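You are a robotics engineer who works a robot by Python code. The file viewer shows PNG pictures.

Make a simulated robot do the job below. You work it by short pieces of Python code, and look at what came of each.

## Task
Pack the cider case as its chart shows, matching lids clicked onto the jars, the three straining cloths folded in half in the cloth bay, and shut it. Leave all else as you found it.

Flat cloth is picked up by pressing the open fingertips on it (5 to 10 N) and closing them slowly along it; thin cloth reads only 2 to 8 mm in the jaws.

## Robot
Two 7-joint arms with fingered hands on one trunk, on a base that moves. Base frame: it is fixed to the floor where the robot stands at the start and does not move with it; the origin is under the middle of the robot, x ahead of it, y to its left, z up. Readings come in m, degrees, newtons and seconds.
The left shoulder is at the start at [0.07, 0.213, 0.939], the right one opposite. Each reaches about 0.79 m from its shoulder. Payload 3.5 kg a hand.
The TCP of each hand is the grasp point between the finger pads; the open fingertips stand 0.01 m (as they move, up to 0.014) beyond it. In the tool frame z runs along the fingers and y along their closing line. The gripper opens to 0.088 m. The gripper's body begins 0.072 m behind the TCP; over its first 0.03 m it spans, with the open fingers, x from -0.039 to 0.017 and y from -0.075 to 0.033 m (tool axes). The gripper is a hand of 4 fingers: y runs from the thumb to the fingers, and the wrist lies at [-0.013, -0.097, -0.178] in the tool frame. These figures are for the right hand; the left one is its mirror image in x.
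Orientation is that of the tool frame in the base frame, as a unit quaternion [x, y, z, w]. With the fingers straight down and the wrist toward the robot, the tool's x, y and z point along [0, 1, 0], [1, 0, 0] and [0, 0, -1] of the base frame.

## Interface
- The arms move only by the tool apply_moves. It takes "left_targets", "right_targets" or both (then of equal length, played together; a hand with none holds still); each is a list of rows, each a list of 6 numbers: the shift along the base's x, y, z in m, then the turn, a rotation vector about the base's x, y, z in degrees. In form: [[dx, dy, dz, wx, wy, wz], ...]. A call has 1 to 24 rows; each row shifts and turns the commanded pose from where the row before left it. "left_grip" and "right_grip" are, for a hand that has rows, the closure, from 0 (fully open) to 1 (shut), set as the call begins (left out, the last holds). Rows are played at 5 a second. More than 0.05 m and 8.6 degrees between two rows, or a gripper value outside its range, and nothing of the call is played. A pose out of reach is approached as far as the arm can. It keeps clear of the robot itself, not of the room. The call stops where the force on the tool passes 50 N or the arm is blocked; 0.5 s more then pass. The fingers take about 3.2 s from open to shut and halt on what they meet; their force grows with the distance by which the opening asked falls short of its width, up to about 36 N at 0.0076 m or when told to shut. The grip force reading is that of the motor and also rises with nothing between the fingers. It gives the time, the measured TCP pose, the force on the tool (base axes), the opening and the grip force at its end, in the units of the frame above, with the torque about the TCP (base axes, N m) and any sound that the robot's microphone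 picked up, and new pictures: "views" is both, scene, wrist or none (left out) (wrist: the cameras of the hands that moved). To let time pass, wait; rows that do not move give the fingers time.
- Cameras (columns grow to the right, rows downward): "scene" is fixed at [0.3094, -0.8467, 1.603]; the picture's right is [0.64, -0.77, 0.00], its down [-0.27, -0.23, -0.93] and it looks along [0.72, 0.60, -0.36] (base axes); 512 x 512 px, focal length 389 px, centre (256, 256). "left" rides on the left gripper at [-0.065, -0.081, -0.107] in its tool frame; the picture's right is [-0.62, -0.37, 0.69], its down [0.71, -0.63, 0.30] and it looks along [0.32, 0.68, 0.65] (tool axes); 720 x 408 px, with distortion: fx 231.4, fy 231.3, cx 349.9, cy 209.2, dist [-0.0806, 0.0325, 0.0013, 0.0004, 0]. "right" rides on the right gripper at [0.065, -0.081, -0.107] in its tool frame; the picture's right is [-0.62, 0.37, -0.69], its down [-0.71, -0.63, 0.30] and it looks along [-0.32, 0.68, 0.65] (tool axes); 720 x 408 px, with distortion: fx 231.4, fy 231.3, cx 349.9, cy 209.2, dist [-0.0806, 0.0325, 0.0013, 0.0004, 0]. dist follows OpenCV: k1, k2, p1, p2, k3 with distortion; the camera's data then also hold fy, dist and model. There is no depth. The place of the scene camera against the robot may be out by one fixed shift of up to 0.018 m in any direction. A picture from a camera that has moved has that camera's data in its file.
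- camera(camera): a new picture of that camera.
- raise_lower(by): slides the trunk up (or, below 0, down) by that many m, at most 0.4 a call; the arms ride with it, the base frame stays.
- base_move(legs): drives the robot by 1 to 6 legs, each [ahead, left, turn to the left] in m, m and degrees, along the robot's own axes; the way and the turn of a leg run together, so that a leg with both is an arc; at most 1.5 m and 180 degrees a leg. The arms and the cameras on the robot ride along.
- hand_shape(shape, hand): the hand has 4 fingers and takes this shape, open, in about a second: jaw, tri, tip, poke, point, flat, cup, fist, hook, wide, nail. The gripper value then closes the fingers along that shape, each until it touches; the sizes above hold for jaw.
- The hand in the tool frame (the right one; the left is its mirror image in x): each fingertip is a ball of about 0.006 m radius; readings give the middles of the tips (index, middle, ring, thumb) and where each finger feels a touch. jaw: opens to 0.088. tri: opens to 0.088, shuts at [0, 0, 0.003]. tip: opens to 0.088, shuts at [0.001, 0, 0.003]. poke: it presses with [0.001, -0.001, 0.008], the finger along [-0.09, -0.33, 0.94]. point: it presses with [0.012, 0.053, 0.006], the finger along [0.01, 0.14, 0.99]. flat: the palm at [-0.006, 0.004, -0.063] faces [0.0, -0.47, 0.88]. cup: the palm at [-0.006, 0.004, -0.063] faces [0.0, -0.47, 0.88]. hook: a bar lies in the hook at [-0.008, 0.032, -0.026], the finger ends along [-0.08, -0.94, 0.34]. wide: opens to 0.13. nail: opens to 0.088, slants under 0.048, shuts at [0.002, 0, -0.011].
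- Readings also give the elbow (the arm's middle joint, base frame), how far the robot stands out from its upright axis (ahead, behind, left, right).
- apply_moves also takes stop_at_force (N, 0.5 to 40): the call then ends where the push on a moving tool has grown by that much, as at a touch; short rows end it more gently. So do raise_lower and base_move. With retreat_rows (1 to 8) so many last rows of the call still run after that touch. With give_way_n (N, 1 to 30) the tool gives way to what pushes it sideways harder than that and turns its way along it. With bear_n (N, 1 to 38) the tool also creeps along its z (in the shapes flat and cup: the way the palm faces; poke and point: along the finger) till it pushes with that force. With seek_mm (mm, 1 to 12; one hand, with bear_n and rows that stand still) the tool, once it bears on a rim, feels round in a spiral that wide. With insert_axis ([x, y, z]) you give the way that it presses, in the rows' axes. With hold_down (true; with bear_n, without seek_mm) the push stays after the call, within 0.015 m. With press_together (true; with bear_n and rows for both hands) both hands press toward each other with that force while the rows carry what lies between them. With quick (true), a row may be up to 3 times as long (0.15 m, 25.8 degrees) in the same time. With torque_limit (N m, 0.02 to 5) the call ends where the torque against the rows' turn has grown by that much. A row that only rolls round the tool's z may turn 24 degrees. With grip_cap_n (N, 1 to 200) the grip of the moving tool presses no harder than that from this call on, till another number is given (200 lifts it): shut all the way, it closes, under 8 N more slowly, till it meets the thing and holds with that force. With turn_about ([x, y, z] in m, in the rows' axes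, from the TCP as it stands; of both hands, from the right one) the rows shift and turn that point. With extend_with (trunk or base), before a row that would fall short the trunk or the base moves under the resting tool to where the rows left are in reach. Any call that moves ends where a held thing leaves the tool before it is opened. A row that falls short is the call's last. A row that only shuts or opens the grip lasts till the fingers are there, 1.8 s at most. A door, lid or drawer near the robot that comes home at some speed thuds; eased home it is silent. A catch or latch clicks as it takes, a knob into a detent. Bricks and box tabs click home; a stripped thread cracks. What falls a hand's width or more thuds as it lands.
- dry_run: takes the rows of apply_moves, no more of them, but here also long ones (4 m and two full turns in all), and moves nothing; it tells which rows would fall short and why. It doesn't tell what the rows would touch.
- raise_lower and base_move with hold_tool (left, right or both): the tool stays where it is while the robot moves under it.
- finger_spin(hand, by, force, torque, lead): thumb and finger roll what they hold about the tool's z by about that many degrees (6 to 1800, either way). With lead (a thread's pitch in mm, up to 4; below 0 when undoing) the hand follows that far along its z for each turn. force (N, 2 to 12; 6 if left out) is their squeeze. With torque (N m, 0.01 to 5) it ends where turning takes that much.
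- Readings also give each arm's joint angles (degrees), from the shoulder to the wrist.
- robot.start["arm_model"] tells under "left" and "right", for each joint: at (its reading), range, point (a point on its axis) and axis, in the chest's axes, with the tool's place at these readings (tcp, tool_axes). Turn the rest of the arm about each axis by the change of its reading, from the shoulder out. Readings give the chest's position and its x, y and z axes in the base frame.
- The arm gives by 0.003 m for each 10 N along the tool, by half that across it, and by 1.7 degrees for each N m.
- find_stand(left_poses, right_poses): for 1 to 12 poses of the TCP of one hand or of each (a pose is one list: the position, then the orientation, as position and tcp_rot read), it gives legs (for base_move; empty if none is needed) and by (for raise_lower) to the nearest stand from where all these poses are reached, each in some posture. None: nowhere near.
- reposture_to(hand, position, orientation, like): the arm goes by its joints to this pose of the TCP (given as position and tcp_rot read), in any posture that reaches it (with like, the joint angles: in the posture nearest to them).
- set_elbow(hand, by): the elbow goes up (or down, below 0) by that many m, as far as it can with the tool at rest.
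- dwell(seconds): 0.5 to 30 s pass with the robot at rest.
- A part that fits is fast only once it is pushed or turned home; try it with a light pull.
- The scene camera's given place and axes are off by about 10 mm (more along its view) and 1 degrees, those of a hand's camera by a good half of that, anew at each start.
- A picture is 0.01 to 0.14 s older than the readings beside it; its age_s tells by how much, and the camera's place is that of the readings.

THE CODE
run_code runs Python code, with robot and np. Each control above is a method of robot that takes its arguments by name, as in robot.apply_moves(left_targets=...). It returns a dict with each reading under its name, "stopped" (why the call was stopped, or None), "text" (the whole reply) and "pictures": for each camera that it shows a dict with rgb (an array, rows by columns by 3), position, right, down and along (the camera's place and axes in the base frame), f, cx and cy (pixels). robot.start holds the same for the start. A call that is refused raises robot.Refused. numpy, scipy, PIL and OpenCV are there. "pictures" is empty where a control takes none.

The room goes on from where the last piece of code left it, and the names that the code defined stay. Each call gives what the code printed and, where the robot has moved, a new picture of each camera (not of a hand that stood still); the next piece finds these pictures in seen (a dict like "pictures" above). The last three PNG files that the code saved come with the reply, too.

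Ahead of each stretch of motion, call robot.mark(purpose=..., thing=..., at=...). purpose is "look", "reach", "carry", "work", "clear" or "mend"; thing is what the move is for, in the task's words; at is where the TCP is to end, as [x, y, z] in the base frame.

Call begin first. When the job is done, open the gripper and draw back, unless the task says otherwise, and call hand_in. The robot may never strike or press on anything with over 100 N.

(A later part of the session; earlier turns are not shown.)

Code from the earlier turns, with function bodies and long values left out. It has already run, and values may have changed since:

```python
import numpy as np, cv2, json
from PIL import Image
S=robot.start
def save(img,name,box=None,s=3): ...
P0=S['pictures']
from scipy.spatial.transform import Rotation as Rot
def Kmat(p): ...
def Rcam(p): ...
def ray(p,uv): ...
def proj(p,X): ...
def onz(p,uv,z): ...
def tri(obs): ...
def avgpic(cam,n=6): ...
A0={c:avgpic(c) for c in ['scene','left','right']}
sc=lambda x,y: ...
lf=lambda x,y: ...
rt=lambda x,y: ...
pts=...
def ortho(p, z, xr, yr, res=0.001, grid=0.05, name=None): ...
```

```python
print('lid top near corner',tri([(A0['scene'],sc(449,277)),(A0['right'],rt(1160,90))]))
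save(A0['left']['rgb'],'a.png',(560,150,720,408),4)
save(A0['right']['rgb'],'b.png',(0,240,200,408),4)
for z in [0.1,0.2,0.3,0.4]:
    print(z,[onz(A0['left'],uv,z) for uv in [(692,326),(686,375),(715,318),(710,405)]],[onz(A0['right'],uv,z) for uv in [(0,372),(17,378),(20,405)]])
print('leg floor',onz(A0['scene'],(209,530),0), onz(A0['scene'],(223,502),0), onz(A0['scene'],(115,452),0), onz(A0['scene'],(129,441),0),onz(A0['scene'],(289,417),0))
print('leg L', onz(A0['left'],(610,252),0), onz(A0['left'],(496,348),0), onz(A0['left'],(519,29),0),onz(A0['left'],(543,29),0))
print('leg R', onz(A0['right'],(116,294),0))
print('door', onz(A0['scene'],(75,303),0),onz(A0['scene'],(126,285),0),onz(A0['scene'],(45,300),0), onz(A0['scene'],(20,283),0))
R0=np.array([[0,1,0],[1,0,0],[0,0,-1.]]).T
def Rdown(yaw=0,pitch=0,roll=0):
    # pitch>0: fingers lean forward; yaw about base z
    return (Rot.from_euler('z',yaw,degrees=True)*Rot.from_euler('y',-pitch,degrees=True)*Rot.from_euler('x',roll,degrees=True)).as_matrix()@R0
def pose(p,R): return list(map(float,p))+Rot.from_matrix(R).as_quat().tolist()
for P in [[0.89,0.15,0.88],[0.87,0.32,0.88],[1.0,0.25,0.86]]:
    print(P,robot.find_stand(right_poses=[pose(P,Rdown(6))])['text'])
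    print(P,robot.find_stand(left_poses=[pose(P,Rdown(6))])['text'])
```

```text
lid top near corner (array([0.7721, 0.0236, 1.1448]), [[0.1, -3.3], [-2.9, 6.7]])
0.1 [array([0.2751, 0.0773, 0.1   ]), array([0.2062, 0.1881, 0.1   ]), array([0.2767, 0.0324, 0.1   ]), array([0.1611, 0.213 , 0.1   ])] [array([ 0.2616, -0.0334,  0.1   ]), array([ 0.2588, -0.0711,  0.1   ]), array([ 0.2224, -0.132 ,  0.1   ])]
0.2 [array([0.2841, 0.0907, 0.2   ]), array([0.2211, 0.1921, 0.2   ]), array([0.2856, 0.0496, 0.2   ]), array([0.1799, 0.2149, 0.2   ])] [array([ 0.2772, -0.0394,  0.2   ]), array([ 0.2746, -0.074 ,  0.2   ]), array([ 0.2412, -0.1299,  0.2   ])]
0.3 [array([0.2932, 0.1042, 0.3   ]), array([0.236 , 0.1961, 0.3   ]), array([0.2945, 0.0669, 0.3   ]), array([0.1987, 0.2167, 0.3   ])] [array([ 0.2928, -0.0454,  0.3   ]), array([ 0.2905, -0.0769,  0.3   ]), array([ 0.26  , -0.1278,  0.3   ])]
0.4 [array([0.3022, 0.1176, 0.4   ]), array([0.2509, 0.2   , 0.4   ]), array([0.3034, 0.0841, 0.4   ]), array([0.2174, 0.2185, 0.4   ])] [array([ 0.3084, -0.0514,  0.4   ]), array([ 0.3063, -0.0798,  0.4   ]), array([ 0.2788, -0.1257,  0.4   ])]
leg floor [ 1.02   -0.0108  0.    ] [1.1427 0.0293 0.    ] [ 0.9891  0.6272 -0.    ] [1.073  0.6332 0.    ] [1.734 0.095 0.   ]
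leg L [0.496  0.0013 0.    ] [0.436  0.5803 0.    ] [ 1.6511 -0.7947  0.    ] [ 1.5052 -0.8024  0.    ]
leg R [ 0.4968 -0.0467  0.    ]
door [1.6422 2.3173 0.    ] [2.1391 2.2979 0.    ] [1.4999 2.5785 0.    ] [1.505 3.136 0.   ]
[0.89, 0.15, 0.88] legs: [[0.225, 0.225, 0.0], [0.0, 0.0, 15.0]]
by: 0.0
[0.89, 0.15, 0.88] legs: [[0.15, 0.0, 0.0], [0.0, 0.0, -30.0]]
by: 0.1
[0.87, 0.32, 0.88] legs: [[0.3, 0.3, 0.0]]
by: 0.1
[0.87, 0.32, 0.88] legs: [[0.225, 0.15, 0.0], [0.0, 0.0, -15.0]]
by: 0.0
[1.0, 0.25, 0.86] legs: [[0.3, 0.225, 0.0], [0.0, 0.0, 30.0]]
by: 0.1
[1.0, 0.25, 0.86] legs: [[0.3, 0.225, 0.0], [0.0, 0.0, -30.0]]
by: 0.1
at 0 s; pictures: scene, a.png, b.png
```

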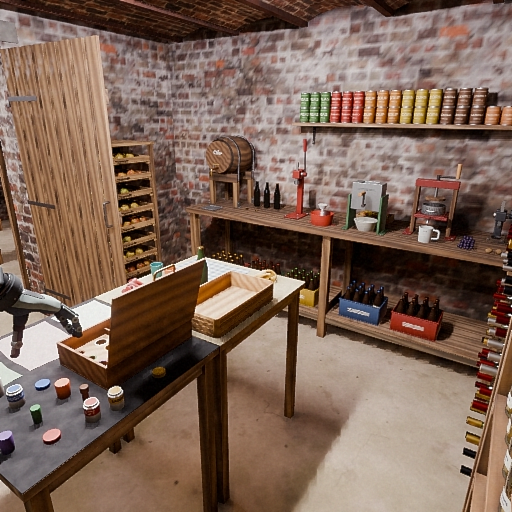

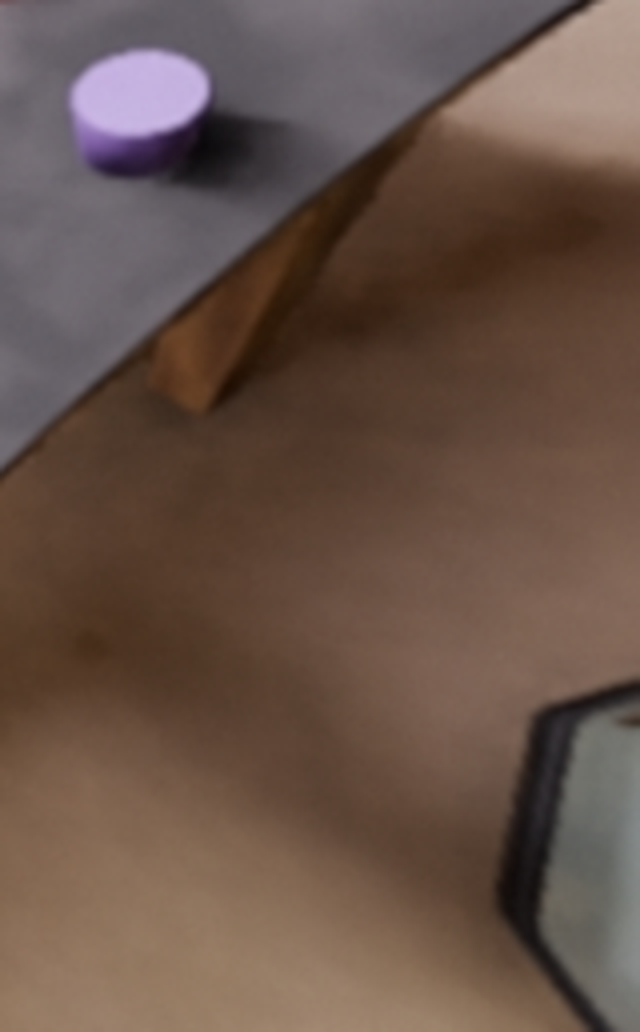

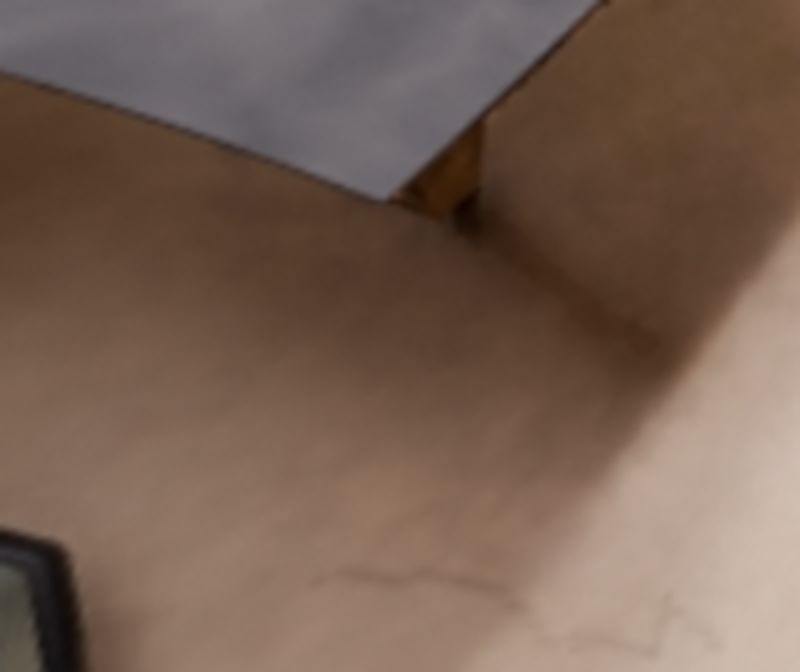

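```python
from scipy.optimize import least_squares
AM=S['arm_model']
def fk(hand,q,pts=False):
    m=AM[hand]; Rm=np.eye(3); t=np.zeros(3); js=[]
    for i in range(7):
        a=np.array(m['axis'][i]); a=a/np.linalg.norm(a); p=np.array(m['point'][i])
        js.append(Rm@p+t)
        Ri=Rot.from_rotvec(a*np.radians(q[i]-m['at'][i])).as_matrix()
        t=t+Rm@(p-Ri@p); Rm=Rm@Ri
    T=np.array(m['tool_axes']).T
    if pts: return Rm@np.array(m['tcp'])+t,Rm@T,np.array(js)
    return Rm@np.array(m['tcp'])+t,Rm@T
_AX={h:np.array(AM[h]['axis'])/np.linalg.norm(AM[h]['axis'],axis=1)[:,None] for h in AM}
_PT={h:np.array(AM[h]['point']) for h in AM}
def _rod(a,th):
    K=np.array([[0,-a[2],a[1]],[a[2],0,-a[0]],[-a[1],a[0],0]]); return np.eye(3)+np.sin(th)*K+(1-np.cos(th))*K@K
def fkj(hand,q):
    m=AM[hand]; Rm=np.eye(3); t=np.zeros(3); js=np.zeros((7,3)); ax=np.zeros((7,3))
    for i in range(7):
        a=_AX[hand][i]; p=_PT[hand][i]; js[i]=Rm@p+t; ax[i]=Rm@a
        Ri=_rod(a,np.radians(q[i]-m['at'][i])); t=t+Rm@(p-Ri@p); Rm=Rm@Ri
    P=Rm@np.array(m['tcp'])+t
    J=np.vstack([np.cross(ax,P-js).T,ax.T])
    return P,Rm@np.array(m['tool_axes']).T,J,js
def ik(hand,p,R,q0,margin=3,it=80,center=0.05):
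    rg=np.array(AM[hand]['range']); lo=rg[:,0]+margin; hi=rg[:,1]-margin; mid=rg.mean(1); half=(rg[:,1]-rg[:,0])/2
    q=np.clip(np.array(q0,float),lo,hi)
    for k in range(it):
        P,Rm,J,js=fkj(hand,q)
        e=np.r_[p-P,0.25*Rot.from_matrix(R@Rm.T).as_rotvec()]; J=J.copy(); J[3:]*=0.25
        free=np.ones(7,bool)
        for _ in range(3):
            Jf=J*free; Ji=Jf.T@np.linalg.inv(Jf@Jf.T+1e-4*np.eye(6))
            dq=Ji@e
            if k<it-12: dq=dq+free*((np.eye(7)-Ji@Jf)@(-center*4*((q-mid)/half)**3))
            bad=((q<=lo+1e-6)&(dq<0))|((q>=hi-1e-6)&(dq>0))
            if not bad.any(): break
            free&=~bad
        s=np.abs(dq).max(); 
        if s>0.3: dq*=0.3/s
        q=np.clip(q+np.degrees(dq),lo,hi)
    P,Rm,J,js=fkj(hand,q)
    return q,np.linalg.norm(p-P),np.degrees(Rot.from_matrix(R@Rm.T).magnitude()),js
def tochest(stand,p,R):
    x,y,h,dz=stand; Rz=Rot.from_euler('z',h,degrees=True).as_matrix()
    return Rz.T@(np.array(p)-np.array([x,y,0.939+dz])),Rz.T@R
for h in ['left','right']:
    print(h,fk(h,[0,0,0,2,0,0,0],True))
items={'purple':[0.492,0.086,0.868],'green':[0.576,0.133,0.868],'redlid':[0.576,0.047,0.835],'orange':[0.667,0.181,0.873],'brown':[0.695,0.102,0.88],'redjar':[0.679,0.033,0.885],'yeljar':[0.744,0.026,0.885],'bluejar':[0.572,0.245,0.885],'bluelid':[0.652,0.272,0.835],'measure':[0.545,0.33,0.88],'yellid':[0.922,0.062,0.835],
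'w_red':[0.89,0.15,0.89],'w_white':[0.87,0.32,0.89],'w_orange':[0.81,0.145,0.88],'w_brown':[0.79,0.315,0.88]}
qr=np.array([60,10,0,80,0,-30,0.])
for stand in [(0.2,0.25,6,0.15),(0.25,0.27,6,0.25)]:
    print(stand)
    for k,p in items.items():
        o=[]
        for yaw in [-30,6,45]:
            q,ep,er,js=ik('right',*tochest(stand,p,Rdown(yaw)),qr)
            o.append('%s %.3f/%.0f ez=%.2f'%(np.round(q).astype(int).tolist(),ep,er,js[3,2]+0.939+stand[3]))
        print(k,*o,sep=' | ')
```

```text
left (array([ 0.0228,  0.2003, -0.7886]), array([[-0.    ,  0.7789, -0.6271],
       [ 1.    ,  0.0005,  0.0006],
       [ 0.0007, -0.6271, -0.7789]]), array([[ 0.0675,  0.1449,  0.0004],
       [ 0.0675,  0.2124,  0.0004],
       [ 0.0678,  0.2124, -0.0881],
       [ 0.0394,  0.2126, -0.2947],
       [ 0.0612,  0.2127, -0.5171],
       [ 0.0589,  0.2128, -0.5894],
       [ 0.0571,  0.2128, -0.6443]]))
right (array([ 0.0227, -0.2003, -0.7888]), array([[ 0.0001,  0.7788, -0.6273],
       [ 1.    ,  0.0004,  0.0006],
       [ 0.0007, -0.6273, -0.7789]]), array([[ 0.0675, -0.1459,  0.0003],
       [ 0.0675, -0.2134,  0.0003],
       [ 0.0677, -0.2134, -0.0882],
       [ 0.0393, -0.2133, -0.2949],
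       [ 0.0611, -0.2131, -0.5173],
       [ 0.0588, -0.2131, -0.5896],
       [ 0.057 , -0.2131, -0.6445]]))
(0.2, 0.25, 6, 0.15)
purple | [125, 2, 59, 141, 81, -6, 75] 0.066/12 ez=1.25 | [110, 49, 75, 141, 81, 13, 0] 0.088/15 ez=1.16 | [125, -10, -54, 141, -81, 0, -70] 0.059/11 ez=1.24
green | [127, 8, 58, 141, 81, 6, 71] 0.007/1 ez=1.25 | [113, 36, 71, 141, 81, 24, 14] 0.029/4 ez=1.18 | [138, -20, -33, 141, -64, 15, -52] 0.012/2 ez=1.28
redlid | [121, 26, 46, 141, 81, 22, 56] 0.024/4 ez=1.21 | [127, -20, -41, 141, -55, 32, -19] 0.031/4 ez=1.24 | [143, 19, -29, 141, -40, 11, -78] 0.000/0 ez=1.29
orange | [133, -1, 44, 119, 63, 2, 53] 0.000/0 ez=1.28 | [130, 21, 47, 127, 53, 21, 8] 0.000/0 ez=1.26 | [123, 43, 50, 124, 34, 11, -54] 0.000/0 ez=1.20
brown | [136, 12, 35, 121, 58, 8, 40] 0.000/0 ez=1.28 | [133, 39, 41, 126, 49, 21, -13] 0.000/0 ez=1.24 | [144, 35, 12, 119, 5, -2, -59] 0.000/0 ez=1.27
redjar | [142, 22, 25, 129, 54, 13, 32] 0.000/0 ez=1.29 | [152, 34, 8, 131, 22, 17, -22] 0.000/0 ez=1.29 | [146, 16, -23, 120, -35, -6, -58] 0.000/0 ez=1.31
yeljar | [137, 22, 25, 112, 50, 9, 21] 0.000/0 ez=1.27 | [143, 37, 16, 115, 25, 10, -27] 0.000/0 ez=1.27 | [141, 22, -14, 103, -26, -14, -54] 0.000/0 ez=1.28
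bluejar | [138, -14, 61, 126, 68, -10, 73] 0.000/0 ez=1.29 | [136, 0, 59, 139, 62, 16, 42] 0.000/0 ez=1.29 | [125, 29, 60, 140, 45, 22, -25] 0.000/0 ez=1.23
bluelid | [124, -16, 50, 104, 68, -3, 58] 0.000/0 ez=1.23 | [121, 1, 53, 117, 58, 21, 22] 0.000/0 ez=1.23 | [113, 25, 57, 119, 36, 20, -43] 0.000/0 ez=1.18
measure | [129, -20, 72, 112, 81, -12, 70] 0.009/3 ez=1.25 | [135, -15, 68, 126, 66, 7, 48] 0.000/0 ez=1.28 | [124, 7, 67, 132, 50, 23, -7] 0.000/0 ez=1.25
yellid | [105, 2, 17, 47, 38, -18, 8] 0.000/0 ez=1.14 | [109, 17, 23, 57, 17, -14, -28] 0.000/0 ez=1.16 | [97, 20, 23, 32, -9, -45, -53] 0.000/0 ez=1.10
w_red | [114, -5, 25, 55, 49, -19, 11] 0.000/0 ez=1.18 | [116, 14, 38, 68, 35, -8, -27] 0.000/0 ez=1.20 | [115, 15, 21, 58, -2, -32, -48] 0.000/0 ez=1.18
w_white | [109, -20, 32, 46, 62, -24, 16] 0.062/4 ez=1.16 | [109, -12, 41, 46, 44, -15, -18] 0.000/0 ez=1.16 | [108, -2, 40, 48, 20, -28, -49] 0.000/0 ez=1.16
w_orange | [124, 3, 34, 86, 55, -4, 23] 0.000/0 ez=1.23 | [122, 24, 43, 94, 41, 7, -22] 0.000/0 ez=1.22 | [124, 27, 29, 88, 11, -15, -58] 0.000/0 ez=1.22
w_brown | [109, -20, 52, 49, 77, -6, 14] 0.000/0 ez=1.16 | [116, -2, 53, 78, 52, 4, -8] 0.000/0 ez=1.20 | [113, 11, 54, 80, 31, -6, -51] 0.000/0 ez=1.19
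(0.25, 0.27, 6, 0.25)
purple | [96, -20, 35, 141, 81, 21, 109] 0.065/9 ez=1.20 | [31, 65, 52, 141, -81, 44, -149] 0.087/7 ez=1.06 | [98, 26, -36, 141, -81, 17, -115] 0.049/7 ez=1.20
green | [107, -10, 42, 141, 81, 23, 95] 0.014/2 ez=1.25 | [94, 28, 53, 141, 81, 56, 28] 0.039/3 ez=1.19 | [107, -10, -36, 141, -81, 34, -81] 0.016/2 ez=1.25
redlid | [98, 5, 25, 141, 81, 47, 90] 0.017/1 ez=1.21 | [98, 13, -29, 141, -81, 57, -75] 0.017/1 ez=1.20 | [122, 42, -23, 137, -41, 21, -103] 0.000/0 ez=1.28
orange | [117, -7, 39, 125, 65, 18, 69] 0.000/0 ez=1.30 | [115, 15, 38, 132, 51, 43, 17] 0.000/0 ez=1.29 | [116, 40, 30, 129, 11, 28, -64] 0.000/0 ez=1.27
brown | [121, 7, 28, 128, 57, 26, 54] 0.000/0 ez=1.32 | [120, 40, 29, 132, 34, 42, -18] 0.000/0 ez=1.29 | [130, 30, -3, 124, -18, 14, -69] 0.000/0 ez=1.33
redjar | [125, 18, 17, 134, 49, 35, 44] 0.000/0 ez=1.33 | [134, 26, -10, 135, -9, 38, -33] 0.000/0 ez=1.35 | [131, 26, -24, 123, -38, 7, -75] 0.000/0 ez=1.34
yeljar | [124, 24, 19, 120, 46, 28, 28] 0.000/0 ez=1.32 | [132, 31, -1, 121, 2, 27, -30] 0.000/0 ez=1.34 | [128, 28, -16, 109, -32, -1, -67] 0.000/0 ez=1.33
bluejar | [114, -20, 57, 130, 81, 7, 91] 0.002/1 ez=1.28 | [118, -20, 49, 141, 71, 34, 68] 0.004/0 ez=1.30 | [64, 37, 101, 141, 81, 48, -37] 0.009/1 ez=1.08
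bluelid | [106, -20, 45, 107, 72, 12, 71] 0.000/0 ez=1.25 | [105, -4, 46, 119, 63, 39, 33] 0.000/0 ez=1.24 | [98, 26, 48, 122, 24, 38, -53] 0.000/0 ez=1.21
measure | [111, -20, 65, 119, 81, 4, 81] 0.024/8 ez=1.27 | [109, -20, 63, 128, 81, 26, 60] 0.009/3 ez=1.26 | [107, -3, 58, 136, 56, 47, 2] 0.000/0 ez=1.26
yellid | [99, 12, 27, 61, 40, 4, 6] 0.000/0 ez=1.21 | [102, 23, 24, 68, 12, 2, -30] 0.000/0 ez=1.22 | [94, 24, 13, 48, -20, -27, -52] 0.000/0 ez=1.18
w_red | [108, 4, 33, 72, 51, 3, 17] 0.000/0 ez=1.26 | [109, 22, 39, 82, 31, 10, -27] 0.000/0 ez=1.26 | [110, 22, 21, 74, -3, -15, -56] 0.000/0 ez=1.26
w_white | [86, -20, 74, 22, 74, 24, -12] 0.000/0 ez=1.16 | [100, -1, 53, 66, 47, 12, -19] 0.000/0 ez=1.22 | [101, 8, 47, 68, 21, -6, -57] 0.000/0 ez=1.23
w_orange | [114, 7, 33, 97, 54, 13, 32] 0.000/0 ez=1.29 | [112, 29, 39, 104, 35, 25, -22] 0.000/0 ez=1.27 | [117, 30, 21, 98, 0, 0, -62] 0.000/0 ez=1.28
w_brown | [106, -19, 43, 72, 67, 0, 37] 0.000/0 ez=1.25 | [104, 2, 53, 90, 52, 22, -2] 0.000/0 ez=1.25 | [103, 17, 52, 92, 26, 11, -54] 0.000/0 ez=1.24
at 0 s; pictures: none, as the robot has not moved
```

```python
def tool(r,h): return np.array(r[h+'_position']),Rot.from_quat(r[h+'_tcp_rot']).as_matrix()
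def crop_ov(p,box,s,curves=[],name=None,gamma=1.0,grid=0):
    x0,y0,x1,y1=box
    im=p['rgb'][y0:y1,x0:x1]
    im=cv2.resize(im,None,fx=s,fy=s,interpolation=cv2.INTER_CUBIC)
    if gamma!=1: im=(255*(im/255.)**gamma).astype(np.uint8)
    im=np.ascontiguousarray(im)
    for c in curves:
        col=(0,255,0)
        if isinstance(c,tuple): c,col=c
        uv=(proj(p,c)-[x0,y0]+.5)*s-.5
        for u in uv:
            if abs(u[0])<1e4 and abs(u[1])<1e4: cv2.circle(im,(int(round(u[0])),int(round(u[1]))),1,col,-1)
    if grid:
        for x in range(int(np.ceil(x0/grid))*grid,x1,grid):
            c=int((x-x0+.5)*s); cv2.line(im,(c,0),(c,8),(255,255,0),1); cv2.putText(im,str(x),(c+2,18),0,0.4,(255,255,0),1)
        for y in range(int(np.ceil(y0/grid))*grid,y1,grid):
            c=int((y-y0+.5)*s); cv2.line(im,(0,c),(8,c),(255,255,0),1); cv2.putText(im,str(y),(10,c+4),0,0.4,(255,255,0),1)
    if name: Image.fromarray(im).save(name)
    return im
def ball(p,c,r=0.006,n=24):
    v=c-p['position']; v/=np.linalg.norm(v); a=np.cross(v,[0.3,0.2,1]); a/=np.linalg.norm(a); b=np.cross(v,a)
    t=np.linspace(0,2*np.pi,n,endpoint=False)[:,None]; return c+r*(np.cos(t)*a+np.sin(t)*b)
def circ(c,r,n=48):
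    t=np.linspace(0,2*np.pi,n,endpoint=False); return np.array(c)+r*np.stack([np.cos(t),np.sin(t),0*t],1)
def tips(r,h):
    P,R=tool(r,h); return P+np.array(r[h+'_fingertips'])@R.T
crop_ov(A0['right'],(270,160,470,380),5,[ball(A0['right'],c) for c in tips(S,'right')],'a.png',0.7,20)
crop_ov(A0['left'],(250,160,450,380),5,[ball(A0['left'],c) for c in tips(S,'left')],'b.png',0.6,20)
crop_ov(A0['scene'],(0,260,110,370),9,[ball(A0['scene'],c) for c in tips(S,'right')],'c.png',0.7,20)
for h in ['left','right']:
    P,R=tool(S,h); print(h,R.T@(A0[h]['position']-P)); print(R.T@Rcam(A0[h]))
```

```text
left [-0.0649 -0.0822 -0.107 ]
[[-0.6202  0.7137  0.3255]
 [-0.3678 -0.6311  0.683 ]
 [ 0.6929  0.3039  0.6539]]
right [ 0.0654 -0.0816 -0.1073]
[[-0.6189 -0.7153 -0.3245]
 [ 0.3681 -0.6291  0.6846]
 [-0.6938  0.3042  0.6527]]
at 0 s; pictures: a.png, b.png, c.png
```

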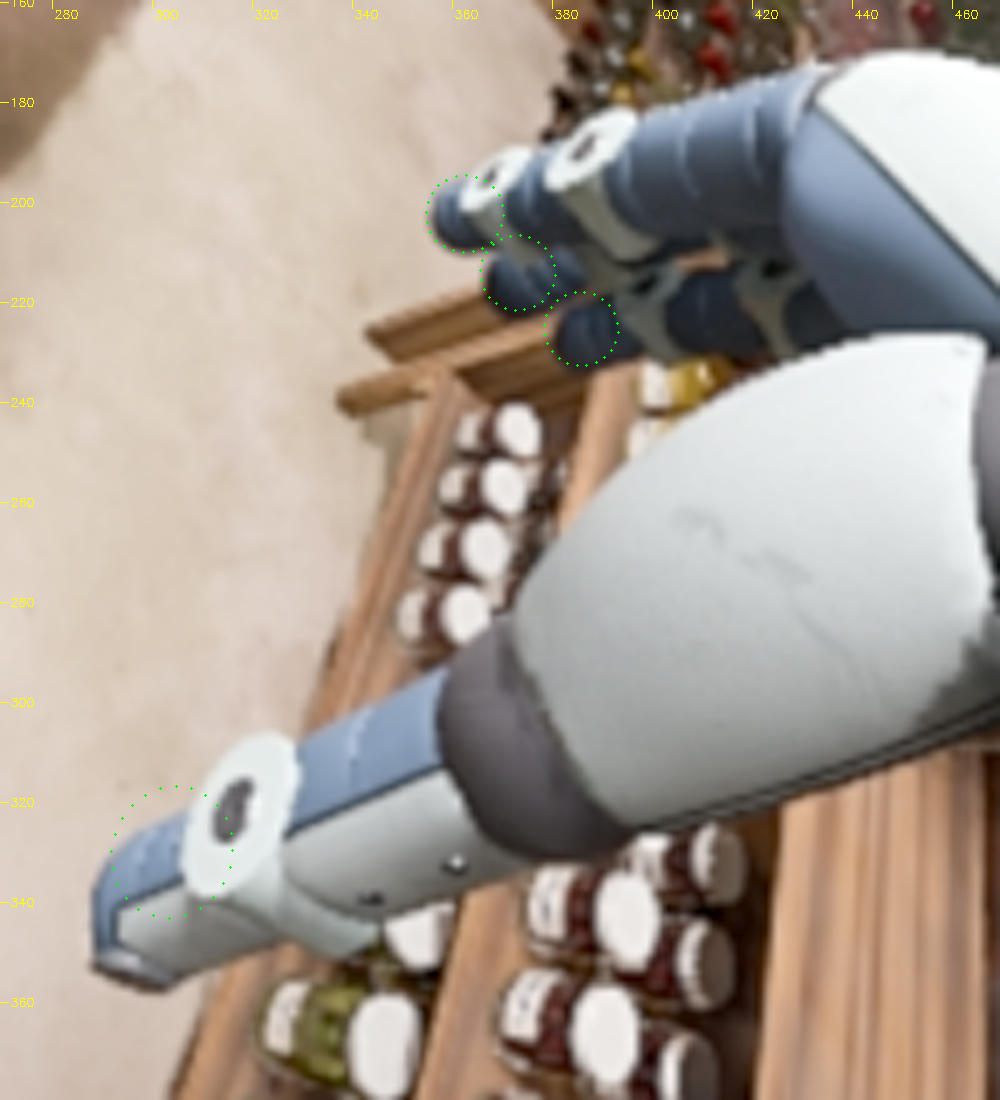

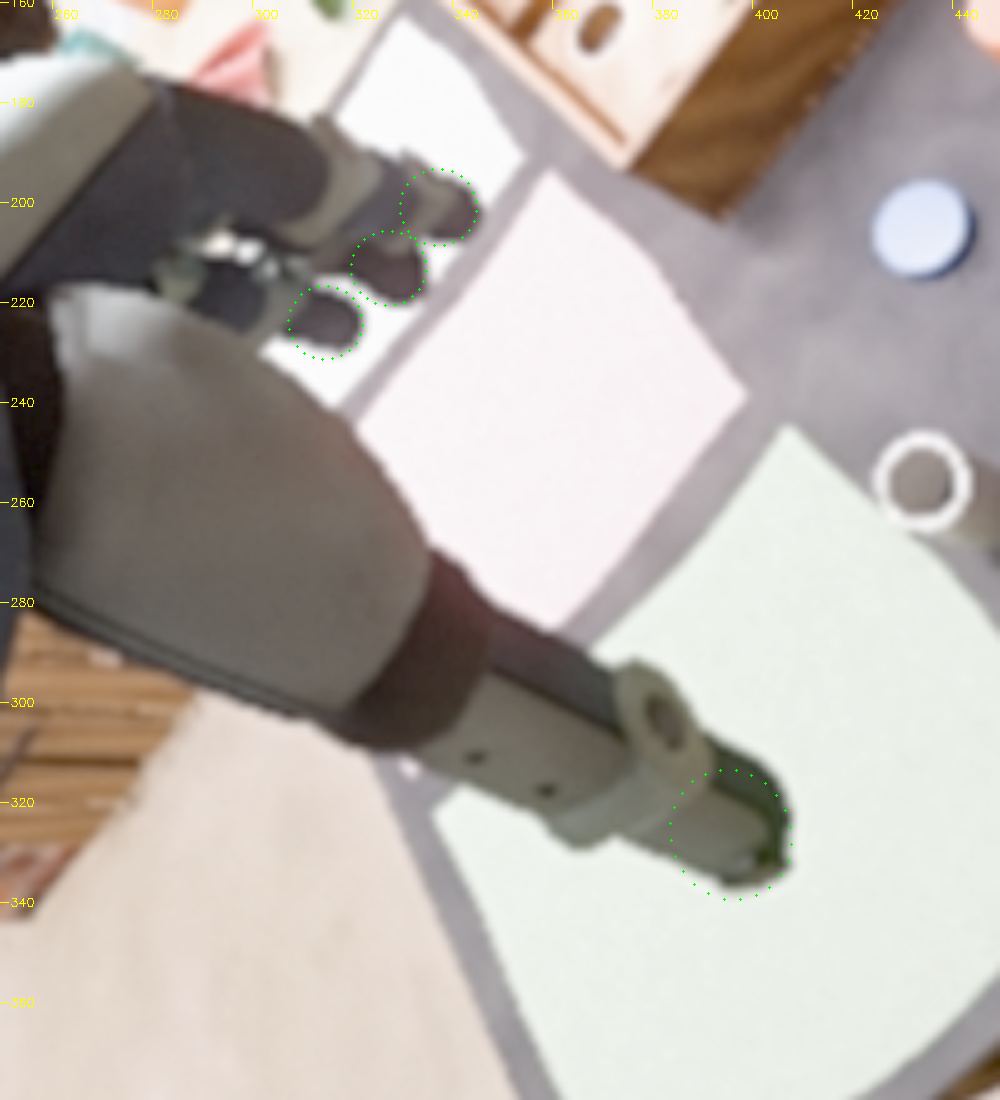

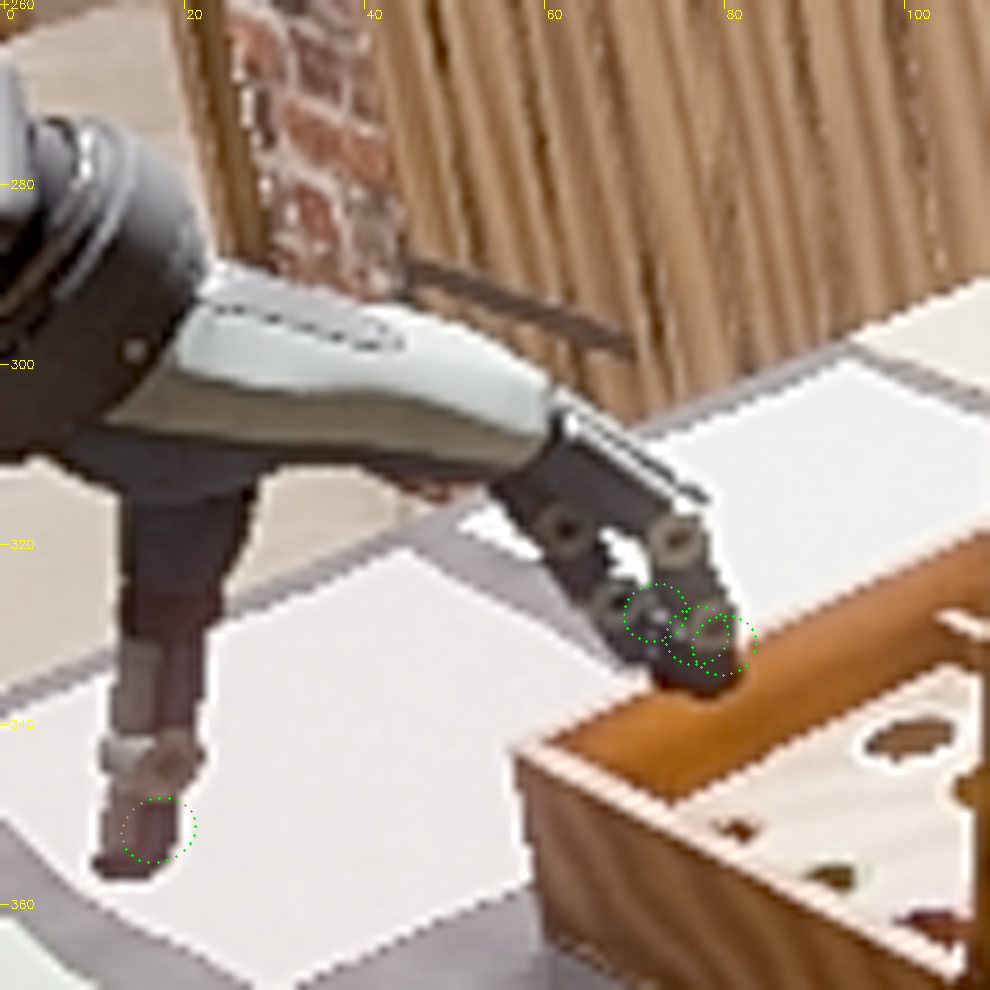

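```python
VIEWS={}   # name -> dict(p=picture, cam, P,R tool pose)
def addview(name,p,cam,r=None):
    v=dict(p=p,cam=cam)
    if cam!='scene': v['P'],v['R']=tool(r,cam); v['tips']=np.array(r[cam+'_fingertips'])
    VIEWS[name]=v
addview('s0',A0['scene'],'scene');addview('l0',A0['left'],'left',S);addview('r0',A0['right'],'right',S)
CAL={c:np.zeros(6) for c in ['scene','left','right']}
def calp(v,cal=None,dv=None):
    if isinstance(v,str): v=VIEWS[v]
    c=(CAL if cal is None else cal)[v['cam']]
    p=dict(v['p']); Rc=Rcam(p); R=v.get('R',np.eye(3))
    pos=np.array(p['position'])+R@c[:3]; Rc=Rot.from_rotvec(R@c[3:]).as_matrix()@Rc
    if dv is not None:
        Rd=Rot.from_rotvec(dv[3:]).as_matrix(); pos=v['P']+Rd@(pos-v['P'])+dv[:3]; Rc=Rd@Rc
    p['position']=pos; p['right'],p['down'],p['along']=Rc.T
    return p
pts.update({'w_yel':[None,(409,594),(669,110)],'w_blue':[None,(459,525),(769,206)],'w_red':[None,(512,455),(855,286)],
 'tab_nr':[(92,1058),None,(385,1160)],'tab_fr':[(877,463),None,(1203,381)],'tab2_fr':[(1219,207),None,(1432,180)],'lidtop':[(449,277),None,(1160,90)]})
OBS=[]
for k,v in pts.items():
    for c,f,u in zip(['s0','l0','r0'],[sc,lf,rt],v):
        if u: OBS.append((k,c,f(*u)))
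TIPOBS=[('r0',0,(363,203.5)),('r0',1,(373,216)),('r0',2,(386.5,226.5)),('r0',3,(299.5,337)),('l0',0,(337.3,201)),('l0',1,(327.5,213.5)),('l0',2,(314.5,223.5)),('l0',3,(395,324.5))]
EQZ=[['case_back_bot','case_front_bot','pinkcorner','greencorner','tab_nr','tab_fr'],['case_back_top','case_front_top'],['whitewell','w_yel','w_blue','w_red'],['redjar','yeljar','bluejar'],['redlid','bluelid','yellid']]
names=sorted(set(o[0] for o in OBS))
X0=np.array([tri([(VIEWS[c]['p'],u) for k,c,u in OBS if k==n])[0] for n in names])
def res(x):
    cal={'scene':x[:6],'left':x[6:12],'right':x[12:18]}; dl=x[18:24]; dr=x[24:30]; X=dict(zip(names,x[30:].reshape(-1,3)))
    ps={'s0':calp('s0',cal),'l0':calp('l0',cal,dl),'r0':calp('r0',cal,dr)}
    r=[(proj(ps[c],X[k])[0]-u)/0.5 for k,c,u in OBS]
    for c,i,u in TIPOBS:
        v=VIEWS[c]; r.append((proj(calp(c,cal),v['P']+v['R']@v['tips'][i])[0]-u)/1.0)
    for g in EQZ:
        z=np.array([X[k][2] for k in g]); r.append((z-z.mean())/0.0015)
    r+= [x[:3]/0.01,x[3:6]/0.012,x[6:9]/0.0035,x[9:12]/0.007,x[12:15]/0.0035,x[15:18]/0.007,dl[:3]/0.002,dl[3:]/0.004,dr[:3]/0.002,dr[3:]/0.004]
    return np.concatenate(r)
sol=least_squares(res,np.r_[np.zeros(30),X0.ravel()],loss='soft_l1',x_scale=0.01)
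x=sol.x; print(sol.cost,x[:30].reshape(5,6))
CAL={'scene':x[:6],'left':x[6:12],'right':x[12:18]}
LM=dict(zip(names,x[30:].reshape(-1,3)))
for k in names: print(k,LM[k])
print(np.round(res(x)[:2*len(OBS)+16]*.5,1))
```

```text
31.252356768641505 [[-0.0021  0.0018 -0.0052  0.0076 -0.0191  0.0001]
 [-0.0001 -0.0007 -0.0024  0.0046 -0.0081 -0.0026]
 [-0.0007  0.0055  0.0018  0.0088 -0.003   0.0032]
 [-0.0016 -0.      0.0003 -0.002   0.0013  0.001 ]
 [ 0.0017 -0.0001 -0.0001 -0.0011  0.0008 -0.0044]]
bluejar [0.5698 0.2411 0.8801]
bluelid [0.6503 0.2683 0.8385]
brown [0.6978 0.0975 0.8827]
case_back_bot [0.7688 0.0939 0.8292]
case_back_top [0.7669 0.0931 0.9055]
case_front_bot [0.7364 0.3356 0.8277]
case_front_top [0.7375 0.3367 0.9051]
green [0.5785 0.1286 0.8718]
greencorner [0.6316 0.3703 0.8271]
lidtop [0.7716 0.0186 1.1522]
orange [0.671  0.1774 0.8739]
pinkcorner [0.6575 0.3791 0.8268]
purple [0.4914 0.0852 0.8735]
redjar [0.6802 0.0278 0.8804]
redlid [0.5763 0.0418 0.8378]
tab2_fr [1.8417 0.1054 0.823 ]
tab_fr [1.1488 0.0193 0.8264]
tab_nr [ 0.4649 -0.0652  0.8259]
w_blue [0.8834 0.2033 0.8596]
w_red [0.8895 0.1491 0.8604]
w_yel [0.8761 0.2584 0.8598]
whitewell [0.8692 0.3137 0.8592]
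yeljar [0.7456 0.0202 0.8797]
yellid [0.9133 0.0511 0.8385]
[ 0.1 -0.1  0.4  0.1  0.  -0.4 -0.2 -0.1 -0.3 -0.  -0.   0.3  0.2 -0.   0.1  0.  -0.1 -0.   0.1  0.1  0.1 -0.   0.  -0.2 -0.1  0.4 -0.1 -0.   0.1 -0.1 -0.4
  1.1 -0.2 -0.2  0.1 -0.2 -0.3  0.4 -0.2 -0.2  0.1  0.   0.   0.1  0.2 -0.2 -0.2  0.2  0.1 -0.1  0.   0.1 -0.2  0.1  0.2  0.2  0.4 -0.2  3.4  2.3 -0.4 -0.2
 -0.7  0.1  0.  -0.3  0.2  0.1  0.8 -0.9  0.7  0.9 -0.2  0.1 -0.1 -0.2 -0.   0.  -0.  -0.  -0.1 -0.2  0.  -0.1 -0.  -0.  -0.   0.   0.1 -0.   0.  -0.1 -0.4
  0.1 -0.1  0.5 -0.1 -0.4  0.   0.2 -0.4  0.2  0.9 -0.2 -0.  -0.2 -0.1  0.1  0.  -0.3 -0.1  0.1 -0.4 -0.1  0.  -0.3 -0.2  0.2  0.4  0.2 -0.   0.1 -0.1 -0.2
  0.1  0.1 -0.1 -0. ]
at 0 s; pictures: none, as the robot has not moved
```

```python
CO=np.array([0.767,0.093]); CH=6.9
def c2w(u,v,z=0.):
    a=np.radians(CH); return np.array([CO[0]+u*np.cos(a)-v*np.sin(a),CO[1]+u*np.sin(a)+v*np.cos(a),z])
def w2c(p):
    a=np.radians(CH); d=np.array(p[:2])-CO; return np.array([d[0]*np.cos(a)+d[1]*np.sin(a),-d[0]*np.sin(a)+d[1]*np.cos(a)]+list(p[2:]))
def corth(p,z,ur,vr,res=0.0005,grid=0.02,name=None,gamma=1):
    q=dict(p); Rz=Rot.from_euler('z',-CH,degrees=True).as_matrix()
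    q['position']=Rz@(p['position']-np.r_[CO,0]); q['right'],q['down'],q['along']=(Rz@Rcam(p)).T
    if gamma!=1: q['rgb']=(255*(p['rgb']/255.)**gamma).astype(np.uint8)
    return ortho(q,z,ur,vr,res,grid,name)
l0=calp('l0',None,x[18:24]); r0=calp('r0',None,x[24:30]); s0=calp('s0')
Image.fromarray(np.hstack([corth(p,0.86,(-0.02,0.4),(-0.02,0.27),0.0005,0.05) for p in (l0,r0,s0)])).save('a.png')
Image.fromarray(np.hstack([corth(p,0.905,(-0.02,0.4),(-0.02,0.27),0.0005,0.05) for p in (l0,r0,s0)])).save('b.png')
for k in names: print(k,w2c(LM[k]))
ims=[]
for k in ['purple','green','orange','brown','redjar','yeljar','bluejar','redlid','bluelid']:
    c=LM[k]; ims.append(np.vstack([ortho(p,c[2],(c[0]-.03,c[0]+.03),(c[1]-.03,c[1]+.03),0.0003,0)[:200,:200] for p in (l0,r0,s0)]))
Image.fromarray(np.hstack(ims)).save('c.png')
print('measure',onz(l0,(434,256),0.885),onz(l0,(446,264),0.827))
```

```text
bluejar [-0.1779  0.1707  0.8801]
bluelid [-0.0948  0.188   0.8385]
brown [-0.0681  0.0127  0.8827]
case_back_bot [0.0019 0.0007 0.8292]
case_back_top [-0.0001  0.0001  0.9055]
case_front_bot [-0.0012  0.2445  0.8277]
case_front_top [-0.      0.2455  0.9051]
green [-0.1829  0.058   0.8718]
greencorner [-0.1011  0.2915  0.8271]
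lidtop [-0.0044 -0.0744  1.1522]
orange [-0.0852  0.0953  0.8739]
pinkcorner [-0.0743  0.2972  0.8268]
purple [-0.2746  0.0253  0.8735]
redjar [-0.094  -0.0543  0.8804]
redlid [-0.1955 -0.0279  0.8378]
tab2_fr [ 1.0685 -0.1168  0.823 ]
tab_fr [ 0.3702 -0.119   0.8264]
tab_nr [-0.3189 -0.1208  0.8259]
w_blue [0.1288 0.0955 0.8596]
w_red [0.1283 0.041  0.8604]
w_yel [0.1282 0.1511 0.8598]
whitewell [0.128  0.2068 0.8592]
yeljar [-0.03   -0.0697  0.8797]
yellid [ 0.1402 -0.0591  0.8385]
measure [0.547  0.3255 0.885 ] [0.5442 0.3302 0.827 ]
at 0 s; pictures: a.png, b.png, c.png
```

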